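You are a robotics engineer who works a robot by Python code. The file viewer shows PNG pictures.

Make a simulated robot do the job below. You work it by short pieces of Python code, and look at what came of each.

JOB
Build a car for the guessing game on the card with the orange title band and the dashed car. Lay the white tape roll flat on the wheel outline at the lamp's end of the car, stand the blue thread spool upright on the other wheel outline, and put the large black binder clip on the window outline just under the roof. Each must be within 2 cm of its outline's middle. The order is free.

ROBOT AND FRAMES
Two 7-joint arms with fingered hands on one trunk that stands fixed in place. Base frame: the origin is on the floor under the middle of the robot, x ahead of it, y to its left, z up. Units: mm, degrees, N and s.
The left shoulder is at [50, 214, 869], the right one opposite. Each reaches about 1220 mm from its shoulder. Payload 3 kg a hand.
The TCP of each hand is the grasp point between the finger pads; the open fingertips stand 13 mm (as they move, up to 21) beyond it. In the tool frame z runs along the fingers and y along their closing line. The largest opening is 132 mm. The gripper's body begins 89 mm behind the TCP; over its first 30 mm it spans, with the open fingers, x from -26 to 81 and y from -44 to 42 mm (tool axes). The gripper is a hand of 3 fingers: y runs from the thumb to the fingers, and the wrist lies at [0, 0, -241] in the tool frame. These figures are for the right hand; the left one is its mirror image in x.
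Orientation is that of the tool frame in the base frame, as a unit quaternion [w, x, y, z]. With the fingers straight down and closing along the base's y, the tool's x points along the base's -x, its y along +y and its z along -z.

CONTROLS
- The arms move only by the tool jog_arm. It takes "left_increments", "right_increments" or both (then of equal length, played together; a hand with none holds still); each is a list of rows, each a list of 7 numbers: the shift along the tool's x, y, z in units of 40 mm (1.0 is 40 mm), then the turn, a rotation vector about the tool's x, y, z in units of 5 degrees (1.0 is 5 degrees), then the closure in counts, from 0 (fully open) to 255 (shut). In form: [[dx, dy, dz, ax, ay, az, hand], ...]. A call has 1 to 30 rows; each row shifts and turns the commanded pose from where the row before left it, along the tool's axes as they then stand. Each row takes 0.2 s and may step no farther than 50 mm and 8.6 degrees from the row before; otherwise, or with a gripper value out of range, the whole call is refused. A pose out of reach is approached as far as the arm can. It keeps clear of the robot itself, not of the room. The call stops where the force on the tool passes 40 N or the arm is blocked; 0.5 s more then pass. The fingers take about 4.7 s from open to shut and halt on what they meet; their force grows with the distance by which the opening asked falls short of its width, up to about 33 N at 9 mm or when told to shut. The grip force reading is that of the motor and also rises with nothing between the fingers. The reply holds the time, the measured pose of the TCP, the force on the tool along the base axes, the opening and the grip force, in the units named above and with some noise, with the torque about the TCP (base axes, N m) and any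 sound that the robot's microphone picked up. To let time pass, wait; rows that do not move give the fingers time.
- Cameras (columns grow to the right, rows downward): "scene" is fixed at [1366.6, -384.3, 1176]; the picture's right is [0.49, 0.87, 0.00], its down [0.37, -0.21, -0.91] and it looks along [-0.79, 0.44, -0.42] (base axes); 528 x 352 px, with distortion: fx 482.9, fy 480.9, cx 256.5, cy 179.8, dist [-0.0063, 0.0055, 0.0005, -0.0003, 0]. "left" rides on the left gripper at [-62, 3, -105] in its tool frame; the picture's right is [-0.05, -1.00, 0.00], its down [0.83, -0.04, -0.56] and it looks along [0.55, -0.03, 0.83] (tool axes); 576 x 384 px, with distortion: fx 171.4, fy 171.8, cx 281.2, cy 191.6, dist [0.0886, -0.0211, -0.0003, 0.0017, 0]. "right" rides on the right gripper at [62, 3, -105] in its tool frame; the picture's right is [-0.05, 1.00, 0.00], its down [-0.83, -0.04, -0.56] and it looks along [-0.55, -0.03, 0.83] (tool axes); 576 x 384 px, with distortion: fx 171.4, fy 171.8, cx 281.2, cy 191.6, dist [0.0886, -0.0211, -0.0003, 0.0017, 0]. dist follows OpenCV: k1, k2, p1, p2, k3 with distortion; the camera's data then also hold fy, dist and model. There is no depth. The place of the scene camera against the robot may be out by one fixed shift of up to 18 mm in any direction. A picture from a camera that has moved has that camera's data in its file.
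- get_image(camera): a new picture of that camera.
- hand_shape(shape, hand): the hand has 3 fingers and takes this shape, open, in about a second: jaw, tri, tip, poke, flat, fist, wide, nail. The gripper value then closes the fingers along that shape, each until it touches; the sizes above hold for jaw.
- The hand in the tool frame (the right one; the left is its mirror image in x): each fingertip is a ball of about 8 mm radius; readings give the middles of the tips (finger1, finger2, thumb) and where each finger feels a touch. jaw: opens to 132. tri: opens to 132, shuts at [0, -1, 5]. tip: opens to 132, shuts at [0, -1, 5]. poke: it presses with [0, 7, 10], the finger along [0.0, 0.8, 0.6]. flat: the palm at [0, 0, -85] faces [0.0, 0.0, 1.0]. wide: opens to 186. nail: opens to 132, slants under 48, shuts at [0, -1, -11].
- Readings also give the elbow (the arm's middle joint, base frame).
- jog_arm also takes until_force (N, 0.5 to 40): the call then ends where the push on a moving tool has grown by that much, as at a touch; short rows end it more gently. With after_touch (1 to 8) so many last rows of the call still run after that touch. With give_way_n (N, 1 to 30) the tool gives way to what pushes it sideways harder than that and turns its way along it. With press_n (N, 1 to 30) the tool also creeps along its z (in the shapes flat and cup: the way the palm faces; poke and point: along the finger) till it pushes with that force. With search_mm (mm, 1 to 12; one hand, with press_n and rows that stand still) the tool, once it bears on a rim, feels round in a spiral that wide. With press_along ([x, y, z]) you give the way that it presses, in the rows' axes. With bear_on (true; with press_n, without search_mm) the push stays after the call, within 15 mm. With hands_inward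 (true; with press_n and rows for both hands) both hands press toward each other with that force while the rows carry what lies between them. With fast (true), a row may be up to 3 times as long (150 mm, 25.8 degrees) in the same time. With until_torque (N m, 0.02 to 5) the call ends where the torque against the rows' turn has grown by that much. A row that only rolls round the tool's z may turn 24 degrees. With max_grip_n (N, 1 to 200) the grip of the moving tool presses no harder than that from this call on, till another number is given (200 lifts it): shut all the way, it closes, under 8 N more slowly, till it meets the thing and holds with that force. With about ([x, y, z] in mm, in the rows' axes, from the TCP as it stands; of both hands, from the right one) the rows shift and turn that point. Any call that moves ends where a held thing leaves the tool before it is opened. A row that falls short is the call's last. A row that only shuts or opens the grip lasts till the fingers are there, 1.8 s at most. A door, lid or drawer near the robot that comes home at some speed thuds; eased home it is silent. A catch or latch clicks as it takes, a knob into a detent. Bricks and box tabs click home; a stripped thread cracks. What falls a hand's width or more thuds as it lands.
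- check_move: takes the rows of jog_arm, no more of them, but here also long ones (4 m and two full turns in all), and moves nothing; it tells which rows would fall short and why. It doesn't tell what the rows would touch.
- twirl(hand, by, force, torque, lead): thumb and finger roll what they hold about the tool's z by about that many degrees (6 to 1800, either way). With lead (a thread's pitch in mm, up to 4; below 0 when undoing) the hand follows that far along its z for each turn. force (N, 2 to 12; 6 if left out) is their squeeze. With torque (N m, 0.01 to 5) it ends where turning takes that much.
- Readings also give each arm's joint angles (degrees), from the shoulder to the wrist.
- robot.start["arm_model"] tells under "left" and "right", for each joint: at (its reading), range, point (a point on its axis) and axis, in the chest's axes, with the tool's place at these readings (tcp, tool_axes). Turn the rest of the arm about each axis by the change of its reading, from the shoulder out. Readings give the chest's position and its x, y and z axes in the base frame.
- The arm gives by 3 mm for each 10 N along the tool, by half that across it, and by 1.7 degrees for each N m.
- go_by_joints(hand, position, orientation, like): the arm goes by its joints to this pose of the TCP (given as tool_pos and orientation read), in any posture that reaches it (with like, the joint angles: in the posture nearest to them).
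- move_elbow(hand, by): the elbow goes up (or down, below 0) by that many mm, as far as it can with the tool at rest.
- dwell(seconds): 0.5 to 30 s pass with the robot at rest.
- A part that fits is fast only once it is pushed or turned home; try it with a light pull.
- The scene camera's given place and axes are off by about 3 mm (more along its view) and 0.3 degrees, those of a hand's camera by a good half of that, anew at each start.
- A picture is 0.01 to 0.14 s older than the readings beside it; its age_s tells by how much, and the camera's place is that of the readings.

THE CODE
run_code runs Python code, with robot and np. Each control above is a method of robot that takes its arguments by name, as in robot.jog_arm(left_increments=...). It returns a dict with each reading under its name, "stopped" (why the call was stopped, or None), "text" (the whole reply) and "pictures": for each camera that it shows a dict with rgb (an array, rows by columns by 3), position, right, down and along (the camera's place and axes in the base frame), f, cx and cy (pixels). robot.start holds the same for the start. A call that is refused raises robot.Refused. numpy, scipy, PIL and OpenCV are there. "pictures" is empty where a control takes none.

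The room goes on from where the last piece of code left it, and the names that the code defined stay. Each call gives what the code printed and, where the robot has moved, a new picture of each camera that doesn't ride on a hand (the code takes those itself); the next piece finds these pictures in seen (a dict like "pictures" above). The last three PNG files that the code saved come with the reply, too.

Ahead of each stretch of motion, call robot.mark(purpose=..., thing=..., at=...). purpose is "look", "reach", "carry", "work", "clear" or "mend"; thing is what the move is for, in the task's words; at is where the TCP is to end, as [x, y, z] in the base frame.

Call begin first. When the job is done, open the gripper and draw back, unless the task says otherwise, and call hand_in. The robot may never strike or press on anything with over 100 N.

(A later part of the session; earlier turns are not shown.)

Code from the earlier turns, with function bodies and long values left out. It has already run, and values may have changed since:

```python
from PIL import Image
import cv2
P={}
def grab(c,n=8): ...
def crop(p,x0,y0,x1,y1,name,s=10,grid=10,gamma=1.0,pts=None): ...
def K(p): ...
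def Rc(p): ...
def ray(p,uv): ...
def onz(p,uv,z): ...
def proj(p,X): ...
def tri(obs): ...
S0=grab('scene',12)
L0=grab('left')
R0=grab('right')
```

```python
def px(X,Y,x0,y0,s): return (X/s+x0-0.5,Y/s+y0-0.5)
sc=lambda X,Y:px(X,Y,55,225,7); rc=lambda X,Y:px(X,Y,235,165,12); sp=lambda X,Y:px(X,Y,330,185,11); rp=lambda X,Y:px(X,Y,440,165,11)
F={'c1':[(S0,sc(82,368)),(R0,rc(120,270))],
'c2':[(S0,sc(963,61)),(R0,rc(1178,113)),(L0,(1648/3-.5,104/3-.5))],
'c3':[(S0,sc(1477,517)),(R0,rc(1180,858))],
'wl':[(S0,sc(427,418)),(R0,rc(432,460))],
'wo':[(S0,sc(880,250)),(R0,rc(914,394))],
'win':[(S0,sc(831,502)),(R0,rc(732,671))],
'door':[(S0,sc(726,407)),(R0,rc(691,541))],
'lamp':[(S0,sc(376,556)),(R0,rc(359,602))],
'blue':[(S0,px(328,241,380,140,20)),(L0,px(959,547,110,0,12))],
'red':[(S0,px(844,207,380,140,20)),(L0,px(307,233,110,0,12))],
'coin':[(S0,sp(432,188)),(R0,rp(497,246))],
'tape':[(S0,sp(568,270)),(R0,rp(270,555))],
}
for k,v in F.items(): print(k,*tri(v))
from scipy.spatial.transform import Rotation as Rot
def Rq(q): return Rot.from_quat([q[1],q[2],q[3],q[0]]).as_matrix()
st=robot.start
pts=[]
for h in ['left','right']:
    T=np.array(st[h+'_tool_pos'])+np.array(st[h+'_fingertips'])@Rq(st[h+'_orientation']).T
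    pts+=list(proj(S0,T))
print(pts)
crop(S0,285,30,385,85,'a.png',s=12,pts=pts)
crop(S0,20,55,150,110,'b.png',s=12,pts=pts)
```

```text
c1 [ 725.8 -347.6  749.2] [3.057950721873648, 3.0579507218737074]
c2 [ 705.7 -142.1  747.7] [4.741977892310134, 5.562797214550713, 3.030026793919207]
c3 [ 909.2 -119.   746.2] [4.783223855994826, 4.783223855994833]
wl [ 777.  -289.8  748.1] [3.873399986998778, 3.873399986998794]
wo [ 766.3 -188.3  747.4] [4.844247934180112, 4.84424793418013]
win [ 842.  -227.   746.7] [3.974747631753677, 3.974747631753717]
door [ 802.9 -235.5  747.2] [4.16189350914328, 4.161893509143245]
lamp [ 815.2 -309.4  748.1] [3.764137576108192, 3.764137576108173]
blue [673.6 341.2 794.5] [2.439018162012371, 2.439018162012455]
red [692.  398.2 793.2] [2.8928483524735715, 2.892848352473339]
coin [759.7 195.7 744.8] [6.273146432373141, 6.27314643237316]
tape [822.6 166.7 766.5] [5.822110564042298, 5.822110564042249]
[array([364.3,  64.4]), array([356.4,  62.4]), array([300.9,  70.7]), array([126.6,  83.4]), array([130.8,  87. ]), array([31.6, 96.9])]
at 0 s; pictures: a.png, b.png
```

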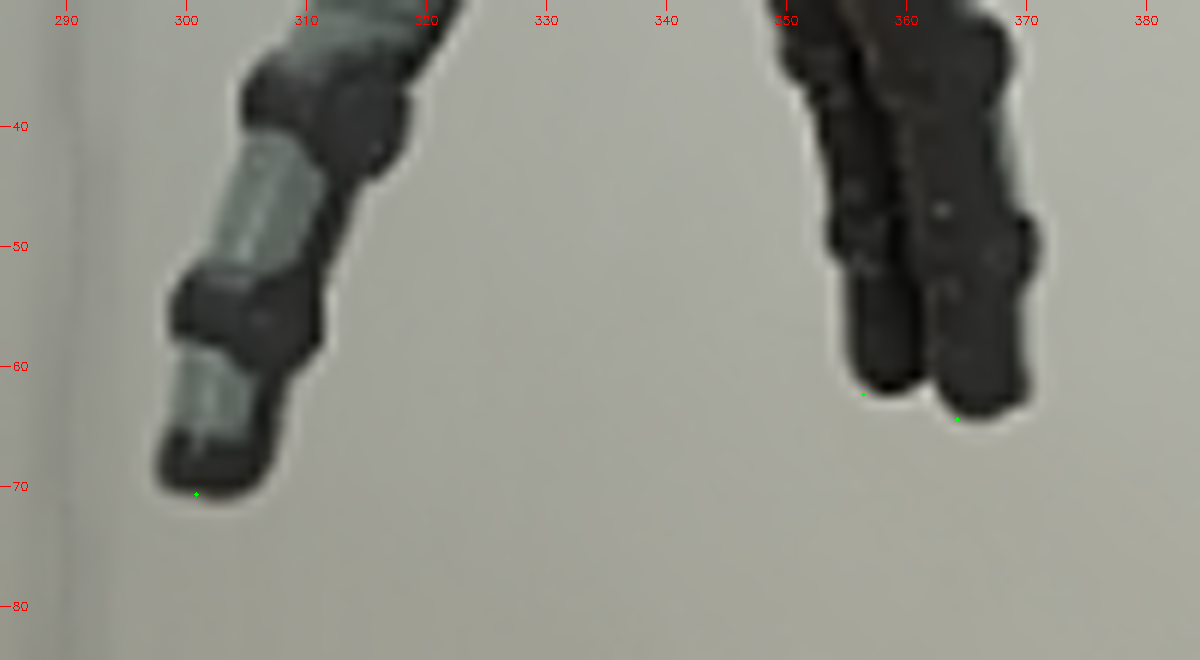

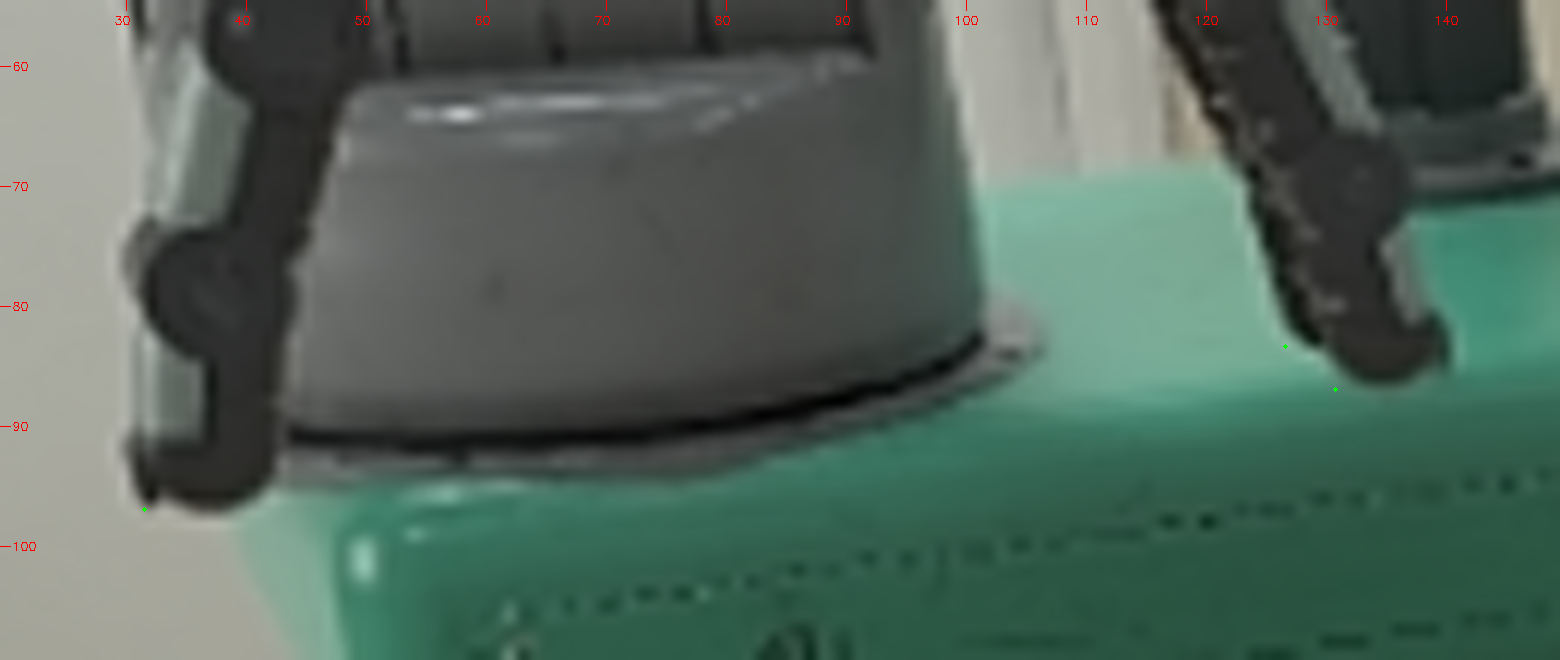

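```python
from scipy.optimize import least_squares
tipsW=[]
for h in ['left','right']:
    tipsW+=list(np.array(st[h+'_tool_pos'])+np.array(st[h+'_fingertips'])@Rq(st[h+'_orientation']).T)
tipobs=[(tipsW[0],(365.8,60.7)),(tipsW[1],(358.5,58.8)),(tipsW[2],(302.8,67.1)),(tipsW[4],(134.8,81.8)),(tipsW[5],(37.3,92.1))]
S0['cam']='scene';L0['cam']='left';R0['cam']='right'
def adj(p,c):
    # c: shift and rotvec(deg) in the camera's own axes
    q=dict(p);R=Rc(p);q['position']=p['position']+R.T@c[:3]
    R2=Rot.from_rotvec(np.radians(c[3:])).as_matrix()@R
    q['right'],q['down'],q['along']=R2;return q
flat={'c1':1,'c2':1,'c3':1,'wl':1,'wo':1,'win':1,'door':1,'lamp':1,'coin':1.5}
def bundle(F,flat):
    ks=list(F);X0=np.array([tri(F[k])[0] for k in ks])
    def res(x):
        C={'scene':x[:6],'left':x[6:12],'right':x[12:18]};zt=x[18];X=x[19:].reshape(-1,3)
        r=list(x[:3]/10)+list(x[3:6]/0.3)+list(x[6:9]/1.7)+list(x[9:12]/0.2)+list(x[12:15]/1.7)+list(x[15:18]/0.2)
        for k,Xk in zip(ks,X):
            for p,uv in F[k]: r+=list((proj(adj(p,C[p['cam']]),Xk)[0]-uv)/0.5)
            if k in flat: r.append((Xk[2]-zt-flat[k])/0.3)
        for W,uv in tipobs: r+=list((proj(adj(S0,C['scene']),W)[0]-uv)/0.7)
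        return np.array(r)
    s=least_squares(res,np.r_[np.zeros(18),747,X0.ravel()],loss='soft_l1')
    x=s.x
    return {'scene':x[:6],'left':x[6:12],'right':x[12:18]},x[18],dict(zip(ks,x[19:].reshape(-1,3))),s
C,zt,XX,s=bundle(F,flat)
np.set_printoptions(precision=2)
print(C,zt,s.cost);print(XX);print(np.sqrt(np.diag(np.linalg.inv(s.jac.T@s.jac)))[:22])
Sa=adj(S0,C['scene']);Ra=adj(R0,C['right']);La=adj(L0,C['left'])
def ortho(p,x0,x1,y0,y1,z,name,s=5,gamma=0.8,pts=None):
    # top view: up = +x, left = +y
    xs=np.arange(x1,x0,-1/s);ys=np.arange(y1,y0,-1/s)
    G=np.stack(np.meshgrid(xs,ys,indexing='ij'),-1).reshape(-1,2);G=np.c_[G,np.full(len(G),z)]
    c=(G-p['position'])@Rc(p).T;n=c[:,:2]/c[:,2:];r2=(n**2).sum(1);k1,k2,p1,p2,k3=p['dist']
    f=1+k1*r2+k2*r2**2;u=n[:,0]*f+2*p1*n[:,0]*n[:,1]+p2*(r2+2*n[:,0]**2);v=n[:,1]*f+p1*(r2+2*n[:,1]**2)+2*p2*n[:,0]*n[:,1]
    u=u*p['f']+p['cx'];v=v*p['fy']+p['cy'];u[(c[:,2]<=0)|(r2>4.4)]=-100
    a=cv2.remap((np.clip(p['rgb'],0,255)/255.).astype(np.float32)**gamma*255,u.reshape(len(xs),-1).astype(np.float32),v.reshape(len(xs),-1).astype(np.float32),cv2.INTER_CUBIC)
    a=np.ascontiguousarray(np.clip(a,0,255).astype(np.uint8))
    for x in range(int(x0//20+1)*20,int(x1),20):
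        Y=int((x1-x)*s);cv2.line(a,(0,Y),(10,Y),(255,0,0),1);cv2.putText(a,str(x),(12,Y+4),0,0.45,(255,0,0),1)
        for y in range(int(y0//20+1)*20,int(y1),20): cv2.circle(a,(int((y1-y)*s),Y),1,(255,0,0),-1)
    for y in range(int(y0//20+1)*20,int(y1),20):
        X=int((y1-y)*s);cv2.line(a,(X,0),(X,10),(255,0,0),1);cv2.putText(a,str(y),(X-12,24),0,0.45,(255,0,0),1)
    if pts is not None:
        for q in pts: cv2.circle(a,(int((y1-q[1])*s),int((x1-q[0])*s)),int(q[2]*s),(0,255,0),1)
    Image.fromarray(a).save(name)
ortho(Sa,720,1000,10,290,zt+5,'a.png',s=4)
ortho(Sa,690,950,-370,-100,zt+1,'b.png',s=4)
ortho(La,630,730,300,440,XX['blue'][2],'c.png',s=8)
```

```text
{'scene': array([-1.73,  8.2 , -7.99,  0.08,  0.18,  0.06]), 'left': array([-0.28,  0.33,  0.53,  0.05,  0.08, -0.02]), 'right': array([-0.54,  1.36, -0.71,  0.14, -0.04, -0.21])} 740.843718118129 3.9055647163785823
{'c1': array([ 732.25, -353.74,  741.86]), 'c2': array([ 707.91, -145.66,  741.92]), 'c3': array([ 915.89, -122.33,  741.85]), 'wl': array([ 784.11, -294.87,  741.84]), 'wo': array([ 772.38, -192.03,  741.83]), 'win': array([ 849.59, -231.57,  741.81]), 'door': array([ 810.1 , -239.92,  741.81]), 'lamp': array([ 822.86, -314.54,  741.88]), 'blue': array([672.07, 343.47, 784.58]), 'red': array([690.76, 401.22, 783.94]), 'coin': array([763.57, 193.08, 742.3 ]), 'tape': array([826.53, 164.5 , 763.57])}
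[4.08 3.59 2.52 0.23 0.24 0.14 1.49 1.49 1.36 0.19 0.18 0.17 1.28 1.95
 1.48 0.22 0.15 0.21 1.49 2.22 1.14 1.51]
at 0 s; pictures: a.png, b.png, c.png
```

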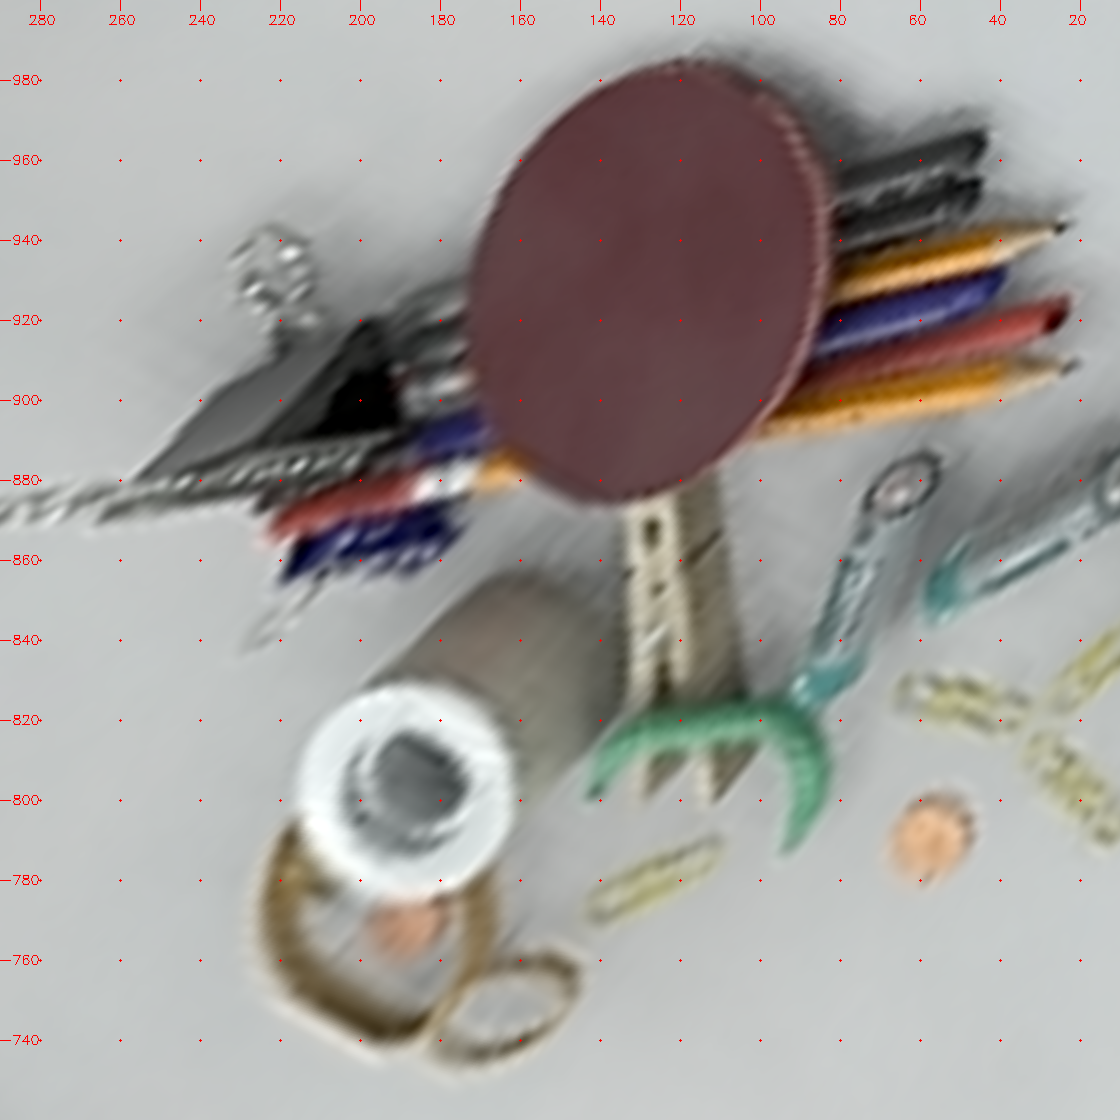

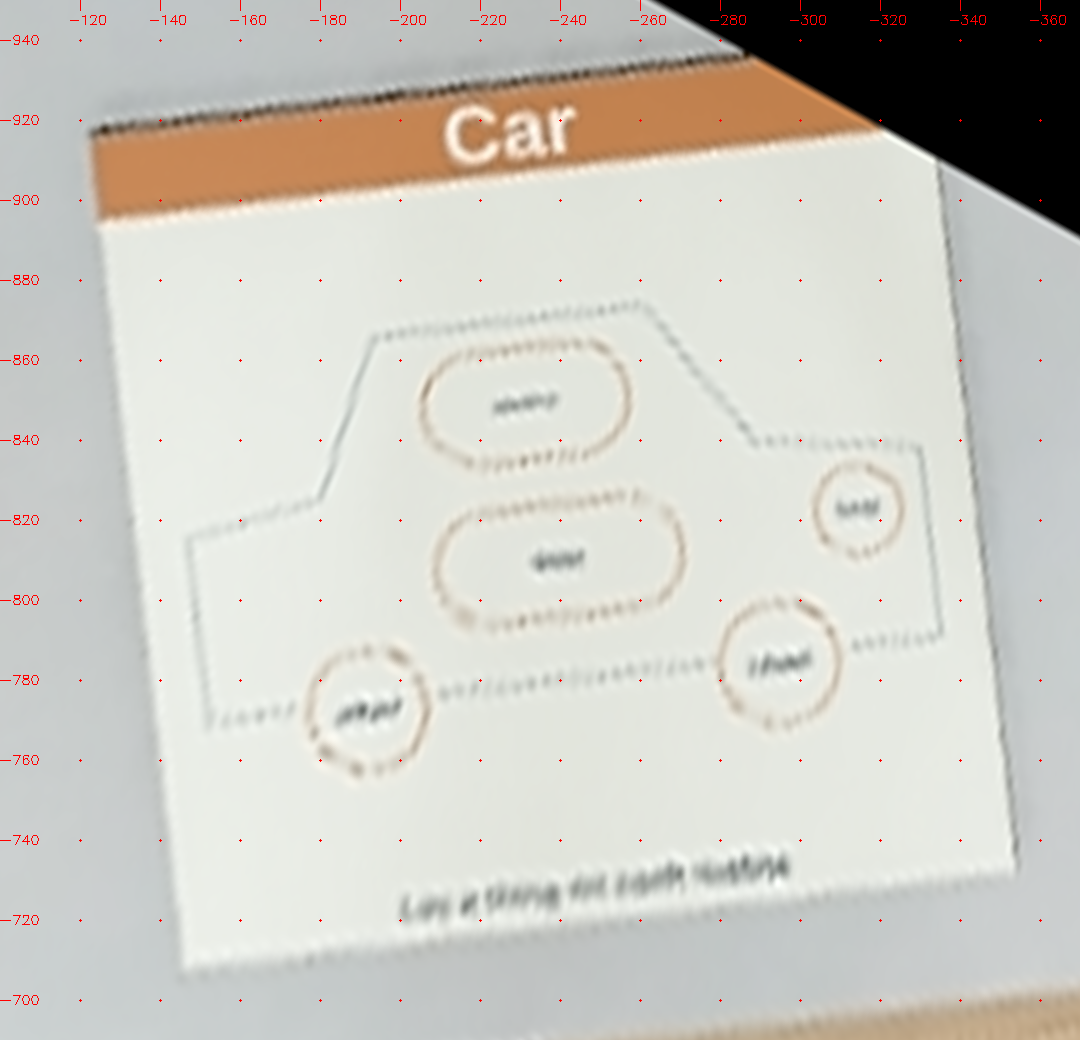

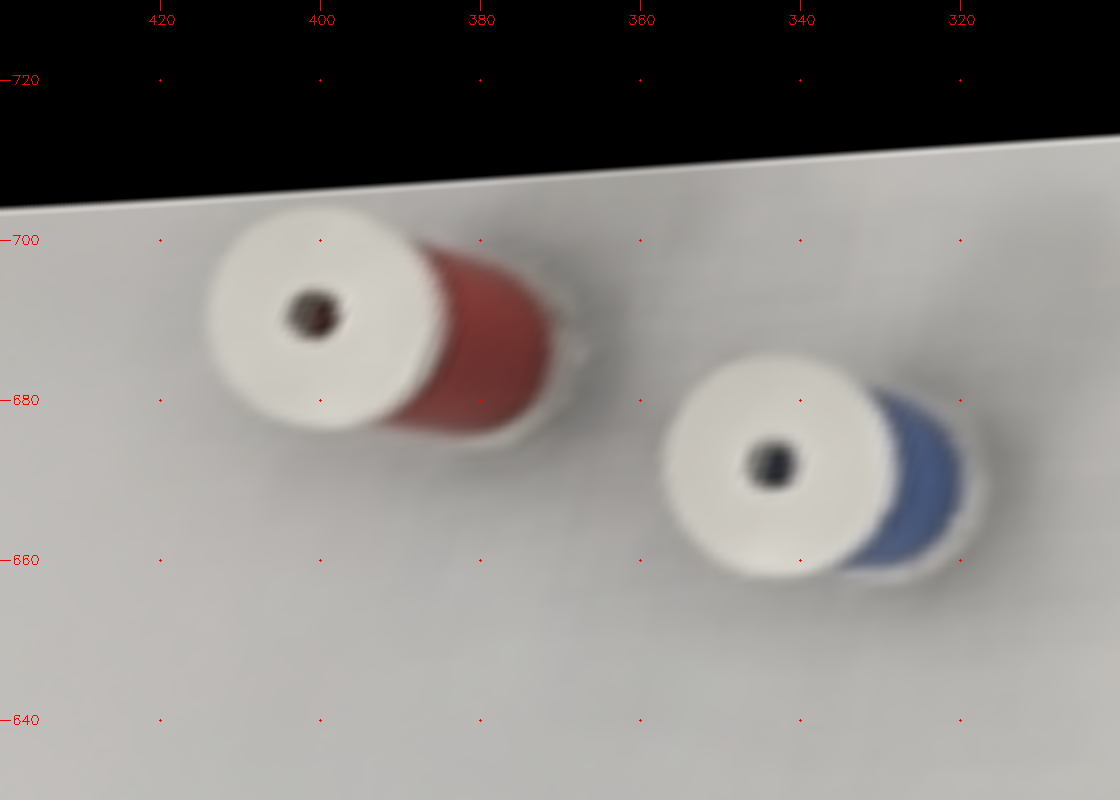

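```python
RD=np.diag([-1.,1,-1])
def Ry(yaw): return Rot.from_euler('z',yaw,degrees=True).as_matrix()@RD
def pose(h='left',n=6):
    rs=[robot.get_image(camera=h) for _ in range(n)]
    return np.mean([r[h+'_tool_pos'] for r in rs],0),Rot.from_matrix([Rq(r[h+'_orientation']) for r in rs]).mean().as_matrix()
def torows(p,R,poses):
    rows=[]
    for q,Q,g in poses:
        rows.append([float(v) for v in np.r_[R.T@(np.array(q)-p)/40,np.degrees(Rot.from_matrix(R.T@Q).as_rotvec())/5,g]])
        p,R=np.array(q,float),Q
    return rows
print(robot.get_image(camera='left')['text'])
p,R=pose();print(p,R)
rows=torows(p,R,[([672,343,830],Ry(-108),0),([672,343,765],Ry(-108),0),([672,343,850],Ry(-108),0),([772,-192,850],Ry(-108),0),([772,-192,765],Ry(-108),0),([828,163,850],Ry(-108),0),([828,163,760],Ry(-108),0),([784,-295,850],Ry(-108),0),([784,-295,760],Ry(-108),0),([900,205,850],Ry(-168),0),([900,205,755],Ry(-168),0),([850,-232,850],Ry(-174),0),([850,-232,755],Ry(-174),0)])
print(robot.check_move(left_increments=rows)['text'])
```

```text
taken
Traceback (most recent call last):
  File "code6", line 14, in <module>
    p,R=pose();print(p,R)
        ~~~~^^
  File "code6", line 6, in pose
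    return np.mean([r[h+'_tool_pos'] for r in rs],0),Rot.from_matrix([Rq(r[h+'_orientation']) for r in rs]).mean().as_matrix()
                    ~^^^^^^^^^^^^^^^
KeyError: 'left_tool_pos'
at 0 s; pictures: none, as the robot has not moved
```

```python
print(robot.get_image(camera='left').keys())
cp=np.array([589.5,223.0,976.3]);cR=RD.copy();cg=0
rows=torows(cp,cR,[([672,343,830],Ry(-108),0),([672,343,765],Ry(-108),0),([672,343,850],Ry(-108),0),([772,-192,850],Ry(-108),0),([772,-192,765],Ry(-108),0),([828,163,850],Ry(-108),0),([828,163,760],Ry(-108),0),([784,-295,850],Ry(-108),0),([784,-295,760],Ry(-108),0),([900,205,850],Ry(-168),0),([900,205,755],Ry(-168),0),([850,-232,850],Ry(-174),0),([850,-232,755],Ry(-174),0)])
print(robot.check_move(left_increments=rows)['text'])
ortho(Sa,780,880,110,220,766,'a.png',s=8,pts=[(828,163,25)])
```

```text
dict_keys(['stopped', 'text', 'taken', 'pictures'])
left hand would fall short: row 4, 5, 6, 8, 9, 10, 11, 12, 13 (row 4: joint 6 at its end (1 is at the shoulder); short by 45.0 mm and 0.0 degrees; no clear posture reaches the last pose from here; it does with the tool turned by [-19.0, -23.0, 0.0] degrees about the base axes)
left fingertips at the last pose, as now bent (base frame): [[846.0, -307.0, 750.0], [870.0, -305.0, 750.0], [842.0, -158.0, 751.0]]
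at 0 s; pictures: scene, a.png
```

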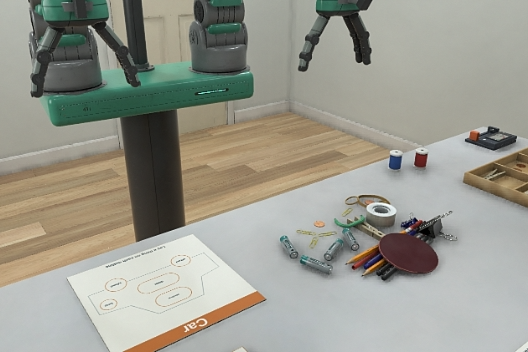

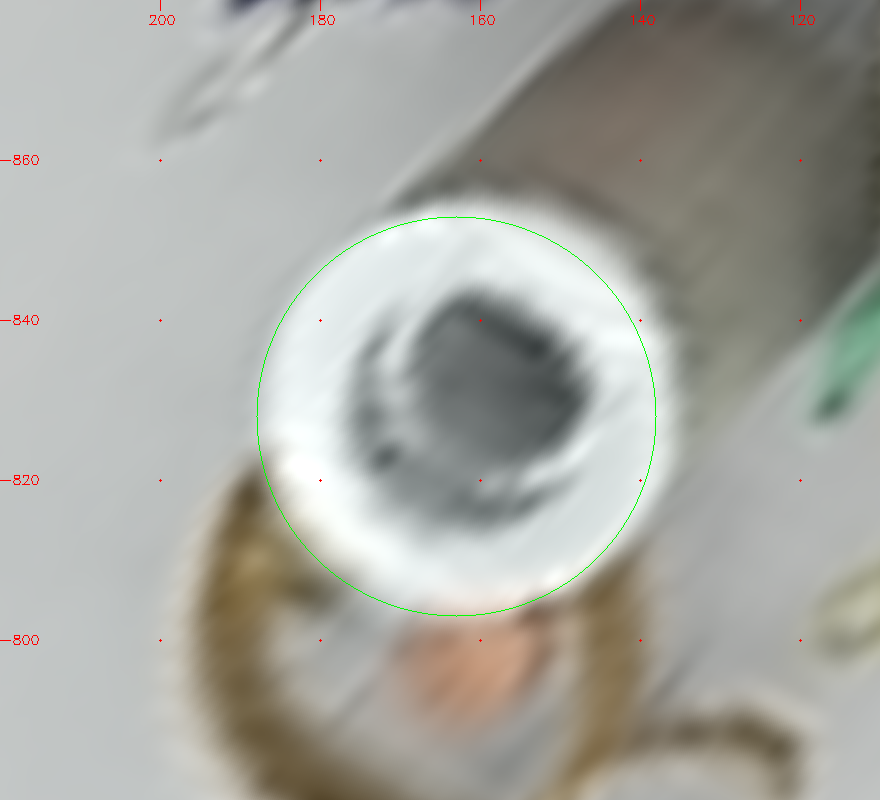

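```python
def RT(yaw,tilt,roll=0): return Rot.from_euler('ZYX',[yaw,-tilt,roll],degrees=True).as_matrix()@RD
print(RT(0,20))
H={'left':dict(p=np.array([589.5,223.0,976.3]),R=RD.copy(),g=0),'right':dict(p=np.array([575.4,-257.5,985.8]),R=RD.copy(),g=0)}
def chk(h,poses):
    rows=torows(H[h]['p'],H[h]['R'],poses)
    return robot.check_move(**{h+'_increments':rows})['text'].split('\n')[0]
for name,h,xy,yaw,zs,tl in [('spool place','left',(772,-192),-29,(765,820),(10,14,18,22)),
  ('tape pick R','right',(829,161),42,(760,810),(18,22,26,30)),
  ('tape place L','left',(784,-295),-35,(760,800),(22,26,30,34)),
  ('clip pick','left',(900,205),10,(758,810),(15,20,25,30)),
  ('clip place','left',(845,-229),-29,(758,800),(26,30,34,38)),
  ('clip place R','right',(845,-229),0,(758,800),(0,5,10))]:
    for z in zs:
        for t in tl:
            a=chk(h,[([*xy,z],RT(yaw,t),0)]);print(name,z,t,a[:150])
            if 'short' not in a: break
```

```text
[[-0.94  0.    0.34]
 [ 0.    1.    0.  ]
 [-0.34  0.   -0.94]]
spool place 765 10 every row is in reach
spool place 820 10 every row is in reach
tape pick R 760 18 every row is in reach
tape pick R 810 18 every row is in reach
tape place L 760 22 left hand would fall short: row 1 (row 1: the arm would meet the other arm; short by 25.0 mm and 2.0 degrees; no clear posture reaches the last pose f
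tape place L 760 26 left hand would fall short: row 1 (row 1: the arm would meet the other arm; short by 41.0 mm and 3.0 degrees; no clear posture reaches the last pose f
tape place L 760 30 left hand would fall short: row 1 (row 1: the arm would meet the other arm; short by 56.0 mm and 4.0 degrees; no clear posture reaches the last pose f
tape place L 760 34 left hand would fall short: row 1 (row 1: the arm would meet the other arm; short by 63.0 mm and 5.0 degrees; no clear posture reaches the last pose f
tape place L 800 22 every row is in reach
clip pick 758 15 every row is in reach
clip pick 810 15 every row is in reach
clip place 758 26 every row is in reach
clip place 800 26 every row is in reach
clip place R 758 0 every row is in reach
clip place R 800 0 every row is in reach
at 0 s; pictures: scene
```

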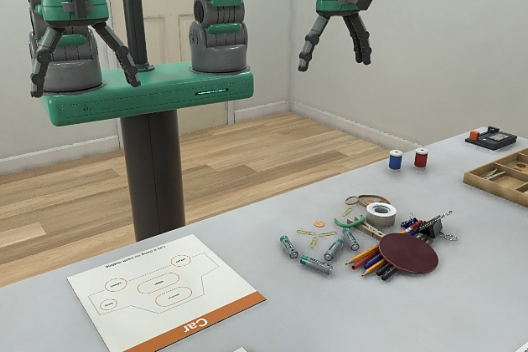

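```python
for name,h,xy,yaw,zs,tl in [('spool place','left',(772,-192),-29,(765,820,850),(4,6,8,10,12)),
  ('tape pick R','right',(829,161),42,(760,810,840),(10,12,14,16,18,20)),
  ('clip pick','left',(900,205),10,(758,810,840),(6,8,10,12,15)),
  ('clip place','left',(845,-229),-29,(758,800,830),(16,18,20,22,24,26)),
  ('clip place yaw0','left',(845,-229),0,(758,800,830),(18,20,22,24,26,28,30)),
  ('clip pick R','right',(900,205),15,(758,800),(24,28,32,36))]:
    for z in zs:
        for t in tl:
            a=chk(h,[([*xy,z],RT(yaw,t),0)])
            if 'short' not in a: break
        print(name,z,t,a[:100])
```

```text
spool place 765 4 every row is in reach
spool place 820 4 every row is in reach
spool place 850 6 every row is in reach
tape pick R 760 12 every row is in reach
tape pick R 810 12 every row is in reach
tape pick R 840 14 every row is in reach
clip pick 758 8 every row is in reach
clip pick 810 10 every row is in reach
clip pick 840 10 every row is in reach
clip place 758 20 every row is in reach
clip place 800 20 every row is in reach
clip place 830 22 every row is in reach
clip place yaw0 758 30 left hand would fall short: row 1 (row 1: the arm would meet the other arm; short by 28.0 mm and 1.0
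clip place yaw0 800 24 every row is in reach
clip place yaw0 830 24 every row is in reach
clip pick R 758 32 every row is in reach
clip pick R 800 32 every row is in reach
at 0 s; pictures: scene
```

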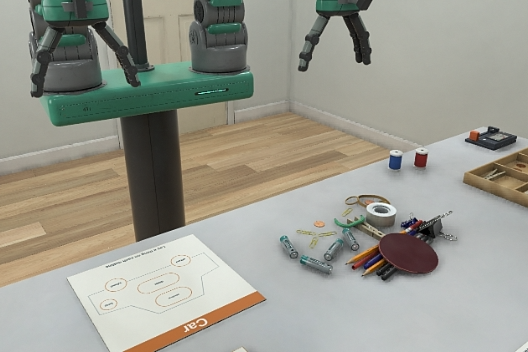

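```python
from scipy.spatial.transform import Slerp
from math import comb
def path(h,ctrl,Q,g,n,rot=(0,1),gl=None):
    P=np.array([H[h]['p']]+[np.array(c,float) for c in ctrl]);m=len(P)-1
    u=np.linspace(0,1,600);B=sum(comb(m,i)*np.outer(u**i*(1-u)**(m-i),P[i]) for i in range(m+1))
    L=np.r_[0,np.cumsum(np.linalg.norm(np.diff(B,axis=0),axis=1))]+u*1e-6;L/=L[-1]
    sl=Slerp([0,1],Rot.from_matrix([H[h]['R'],Q]));out=[]
    for i in range(1,n+1):
        s=0.5-0.5*np.cos(np.pi*i/n)
        r=np.clip((s-rot[0])/(rot[1]-rot[0]),0,1)
        out.append((np.array([np.interp(s,L,B[:,k]) for k in range(3)]),sl(r).as_matrix(),g if gl is None else gl[i-1]))
    return out
def run(**kw):
    global last
    args={k:v for k,v in kw.items() if k not in H}
    for h in H:
        if h in kw: args[h+'_increments']=torows(H[h]['p'],H[h]['R'],kw[h])
    last=robot.jog_arm(**args)
    print('stopped:',last['stopped'])
    for h in H:
        if h in kw:
            if last['stopped'] is None: H[h].update(p=kw[h][-1][0],R=kw[h][-1][1],g=kw[h][-1][2])
            else: H[h].update(p=np.array(last[h+'_tool_pos']),g=kw[h][-1][2])
            print(h,'aim',H[h]['p'],'rot err',np.degrees(Rot.from_matrix(Rq(last[h+'_orientation'])@H[h]['R'].T).as_rotvec()))
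    print('\n'.join(l for l in last['text'].split('\n') if not l.startswith('chest') and not any(l.startswith(h) for h in H if h not in kw)))
    return last
Qt=RT(47,15)
pp=path('right',[(740,20,950),(815,148,880),(824,156,822)],Qt,118,17)
rows=np.array(torows(H['right']['p'],H['right']['R'],pp));print(np.linalg.norm(rows[:,:3],axis=1).max()*40)
a=chk('right',pp);print(a)
if 'short' not in a and np.linalg.norm(rows[:,:3],axis=1).max()*40<50:
    robot.mark(purpose='reach',thing='white tape roll',at=[824,156,822])
    run(right=pp)
    R1=grab('right');R1['cam']='right'
    crop(R1,0,0,576,384,'a.png',s=3,grid=50)
    ortho(adj(R1,C['right']),740,980,60,280,zt+5,'b.png',s=4)
```

```text
48.456695618403316
every row is in reach
stopped: None
right aim [824. 156. 822.] rot err [-0.03  0.07 -0.02]
time_s: 3.8
right_tool_pos: [823.4, 157.4, 821.6]
right_orientation: [0.119, -0.395, 0.909, 0.052]
right_contact_force: [-0.7, 0.3, 0.4]
right_moment: [-0.01, -0.02, -0.01]
right_gripper_width: 71.2
right_gripper_force: 0.0
right_shape: jaw
right_fingertips: [[12.0, 42.7, 5.2], [-12.1, 43.0, 5.0], [0.3, -44.4, 3.5]]
right_joint angles: [-14.5, 26.4, -5.9, 1.9, 7.6, 26.3, -111.1]
right_elbow: [553.8, -11.4, 1133.7]
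right joints allow a turn about the tool's z of: [290.0, -60.0]
at 4 s; pictures: scene, a.png, b.png
```

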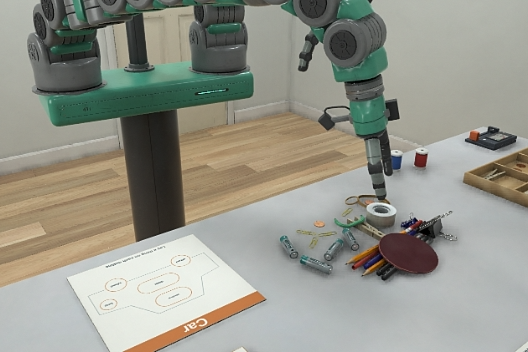

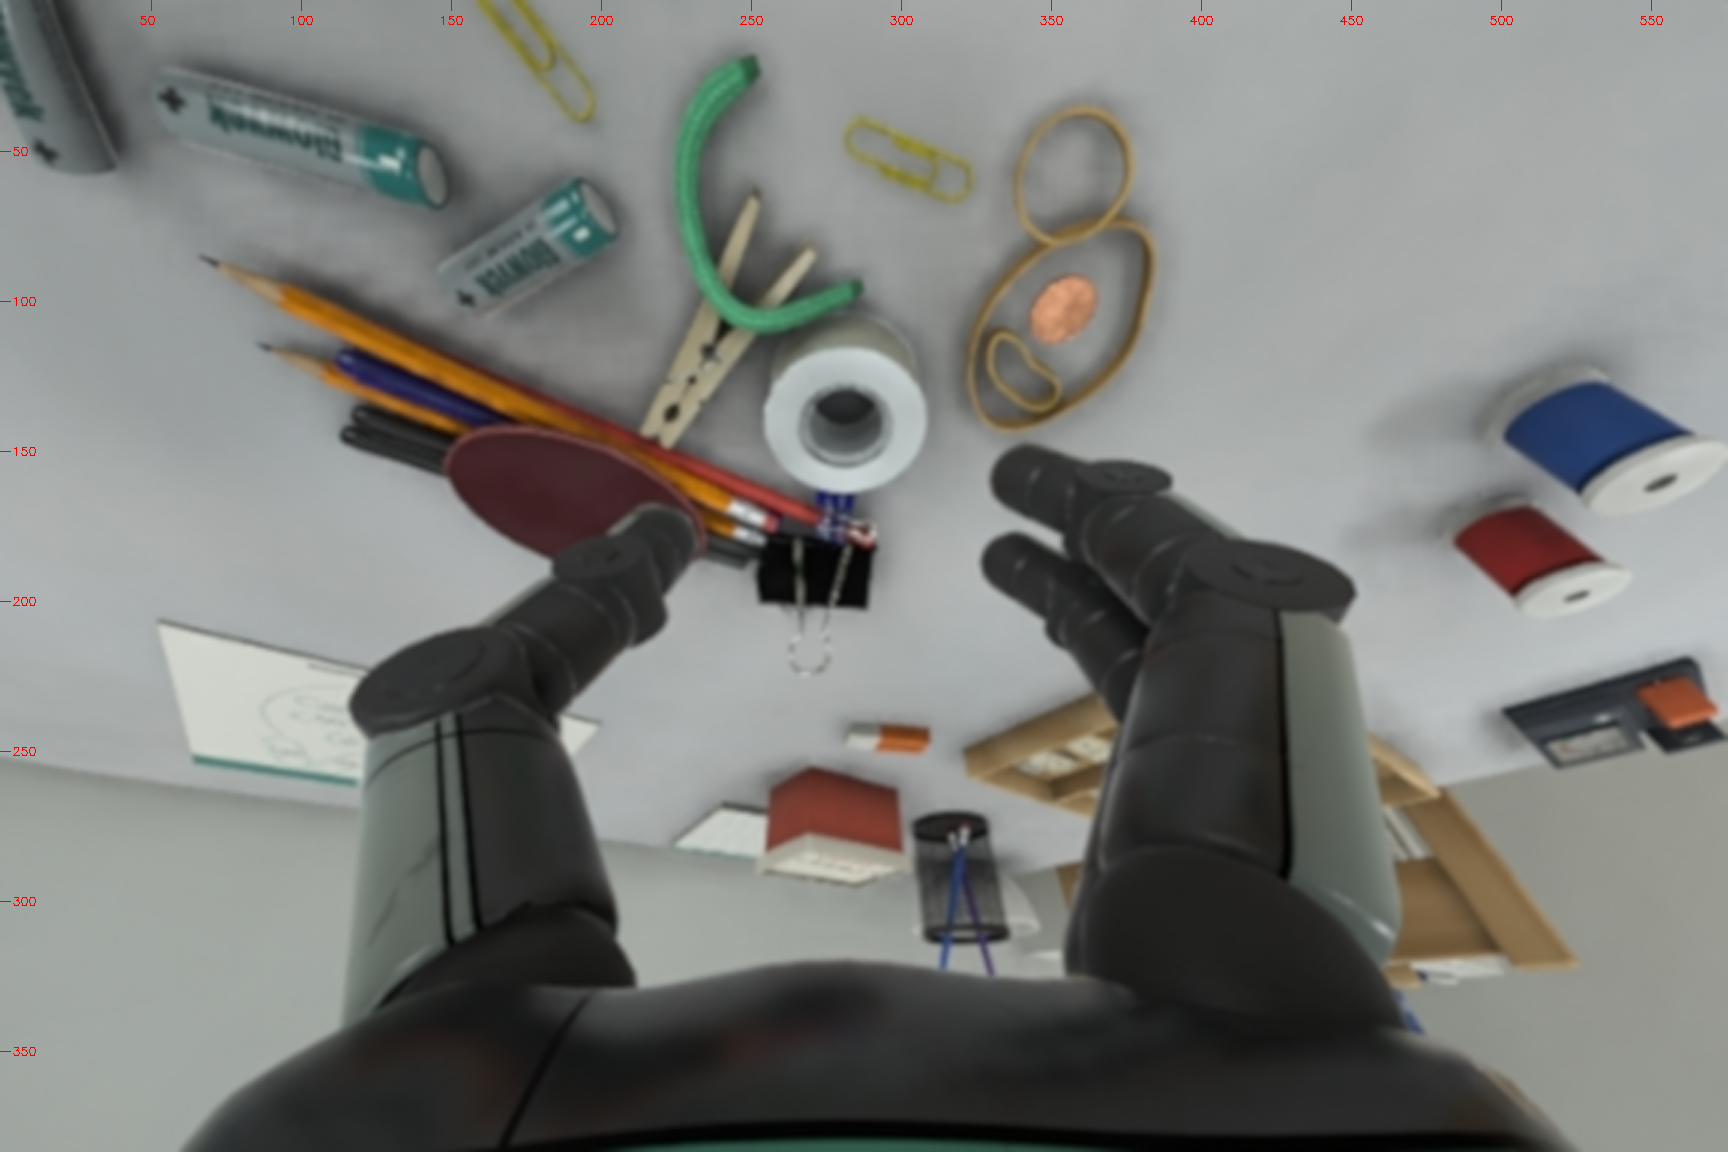

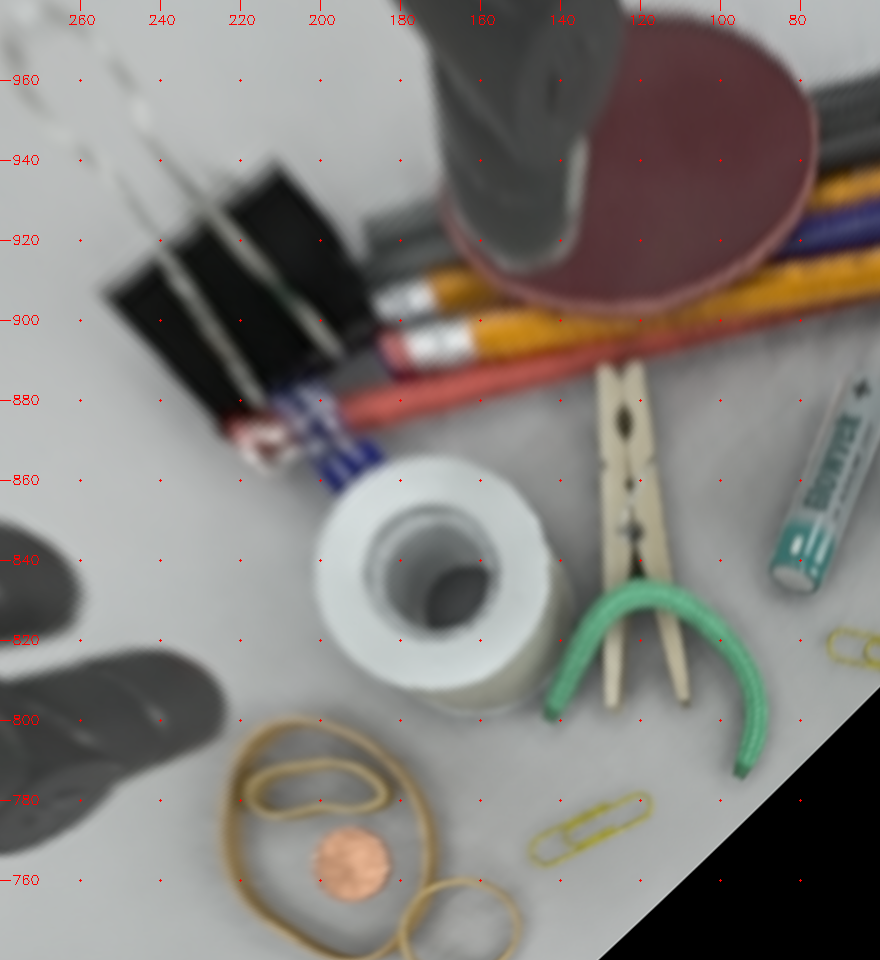

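```python
f3=lambda X,Y:px(X,Y,0,0,3)
F['coin'].append((R1,f3(1063,309)))
F['blue'].append((R1,f3(1661,483)));F['red'].append((R1,f3(1576,596)))
F['pt1']=[(S0,sp(168,872)),(R1,f3(199,256))]
F['pt2']=[(S0,sp(349,999)),(R1,f3(257,345))]
F['pclip']=[(S0,sp(190,301)),(R1,f3(908,159))];flat['pclip']=0.8
F['tape']=[(S0,sp(568,270)),(R1,f3(845,422))]
C,zt,XX,s=bundle(F,flat)
print(C,zt,s.cost);print(XX)
Sa=adj(S0,C['scene']);R1a=adj(R1,C['right']);Ra=adj(R0,C['right'])
ortho(R1a,780,900,100,220,XX['tape'][2],'a.png',s=8,pts=[(*XX['tape'][:2],25)])
crop(R1,230,145,310,230,'b.png',s=13,gamma=0.55)
crop(S0,395,205,460,250,'c.png',s=22,gamma=0.6,grid=5)
```

```text
{'scene': array([-0.01,  9.01, -8.39,  0.03,  0.29,  0.06]), 'left': array([-0.47,  0.61,  0.98,  0.08,  0.06,  0.04]), 'right': array([-0.58,  1.46, -0.83,  0.08, -0.05, -0.22])} 740.3217168923427 6.113534589530939
{'c1': array([ 732.23, -353.81,  741.34]), 'c2': array([ 707.68, -145.53,  741.41]), 'c3': array([ 916.07, -121.97,  741.33]), 'wl': array([ 784.16, -294.8 ,  741.32]), 'wo': array([ 772.35, -191.87,  741.31]), 'win': array([ 849.73, -231.35,  741.28]), 'door': array([ 810.17, -239.76,  741.29]), 'lamp': array([ 823.  , -314.43,  741.35]), 'blue': array([671.34, 343.83, 784.09]), 'red': array([689.85, 401.45, 783.85]), 'coin': array([763.48, 193.84, 741.81]), 'tape': array([827.08, 162.07, 763.72]), 'pt1': array([914.5 ,  15.85, 751.12]), 'pt2': array([941.68,  25.43, 744.08]), 'pclip': array([773.2 , 132.41, 741.08])}
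at 4 s; pictures: a.png, b.png, c.png
```

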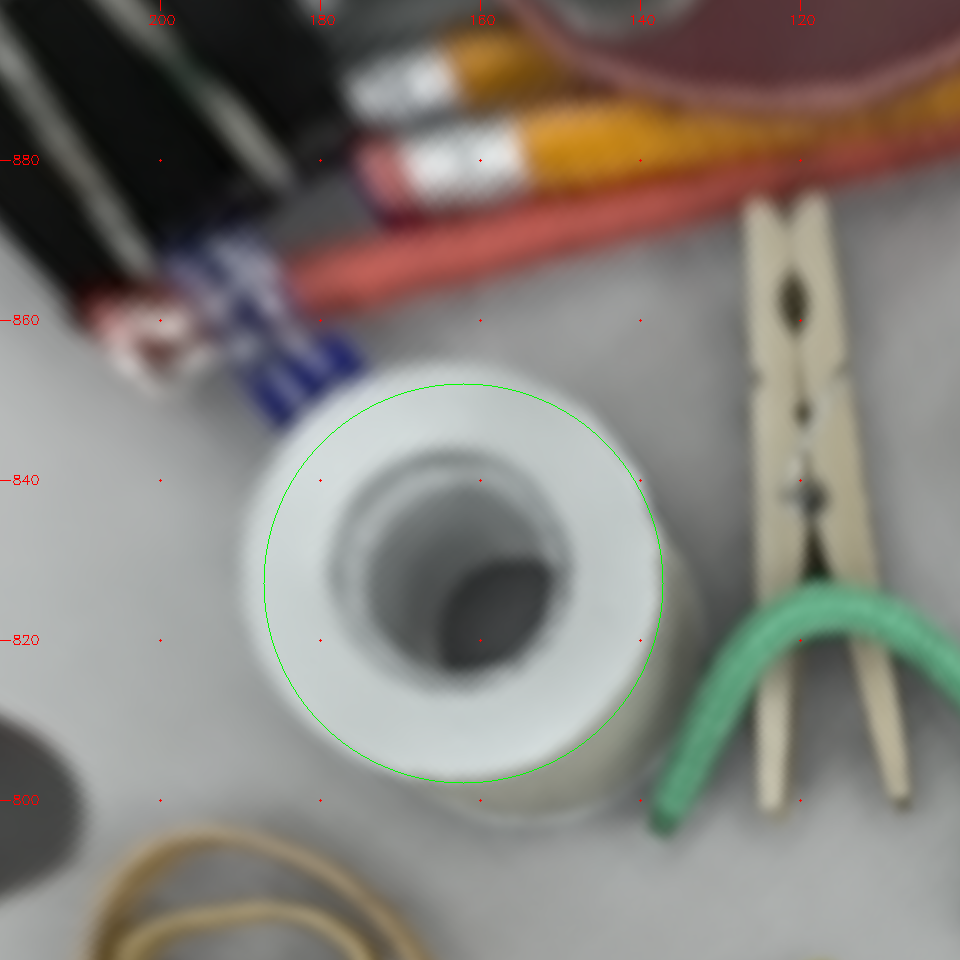

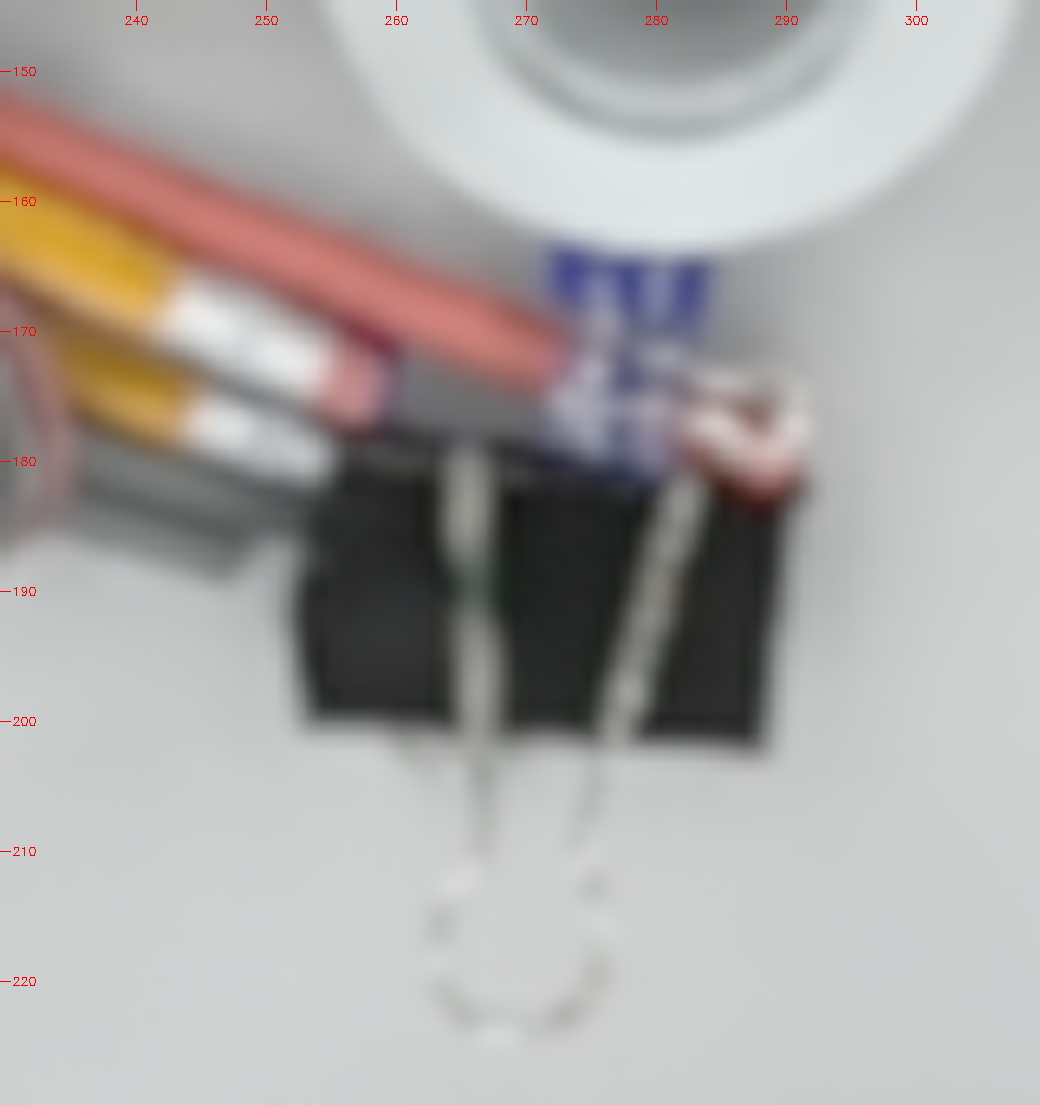

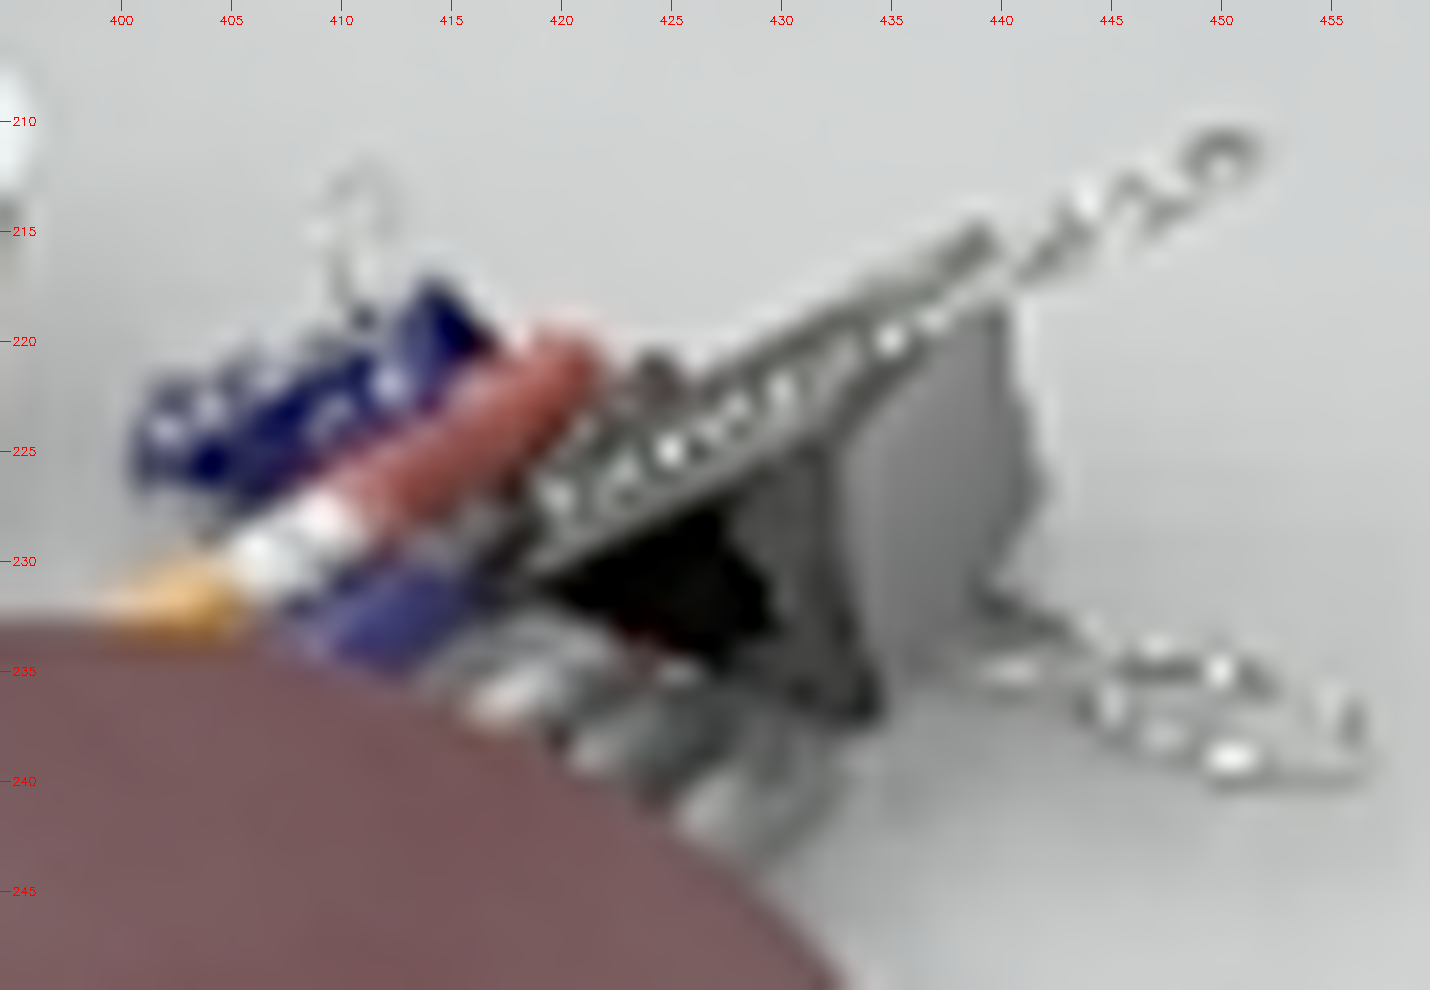

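```python
Qt=RT(62,15)
pg=np.array([827.4,161.2,761])
pp=path('right',[(827.4,161.2,795),pg],Qt,126,8,rot=(0,0.65))
a=chk('right',pp+[(pg+[-5,-5,55],Qt,126)]);print(a)
if 'short' not in a:
    robot.mark(purpose='reach',thing='white tape roll',at=pg.tolist())
    r=run(right=pp)
    R2=grab('right',5);R2['cam']='right'
    if r['stopped'] is None and np.linalg.norm(r['right_contact_force'])<3:
        run(right=[(pg,Qt,255)],max_grip_n=8)
    R3=grab('right',5);R3['cam']='right'
    crop(R3,0,0,576,384,'a.png',s=3,grid=50)
    S1=grab('scene',4);crop(S1,330,165,470,285,'b.png',s=8,gamma=0.7)
```

```text
every row is in reach
stopped: None
right aim [827.4 161.2 761. ] rot err [-0.14  0.17  0.04]
time_s: 5.6
right_tool_pos: [827.8, 161.2, 761.3]
right_orientation: [0.11, -0.511, 0.85, 0.067]
right_contact_force: [0.0, -0.5, 0.1]
right_moment: [0.02, -0.02, -0.01]
right_gripper_width: 65.9
right_gripper_force: 0.0
right_shape: jaw
right_fingertips: [[11.6, 41.1, 5.5], [-12.4, 41.3, 4.5], [-0.3, -42.0, 3.5]]
right_joint angles: [-11.0, 30.9, -7.6, -2.7, 8.0, 28.7, -125.7]
right_elbow: [569.6, -21.3, 1056.7]
right joints allow a turn about the tool's z of: [300.0, -40.0]
stopped: None
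right aim [827.4 161.2 761. ] rot err [-0.14  0.17  0.04]
time_s: 7.3
right_tool_pos: [827.7, 161.3, 761.4]
right_orientation: [0.11, -0.511, 0.85, 0.067]
right_contact_force: [-1.1, -0.3, 0.5]
right_mean force: [-0.07, -0.28, -0.03]
right_moment: [0.01, 0.03, -0.04]
right_gripper_width: 44.6
right_gripper_force: 8.0
right_shape: jaw
right_fingertips: [[12.2, 31.1, 5.0], [-12.0, 30.3, 5.5], [-0.5, -30.4, 4.1]]
right_touch: [[10.7, 24.9, 6.5], [-9.7, 24.0, 5.7], [-0.3, -24.0, 3.8]]
right_joint angles: [-11.0, 30.8, -7.6, -2.7, 8.1, 28.7, -125.7]
right_elbow: [572.5, -22.5, 1053.8]
right joints allow a turn about the tool's z of: [300.0, -40.0]
at 7 s; pictures: scene, a.png, b.png
```

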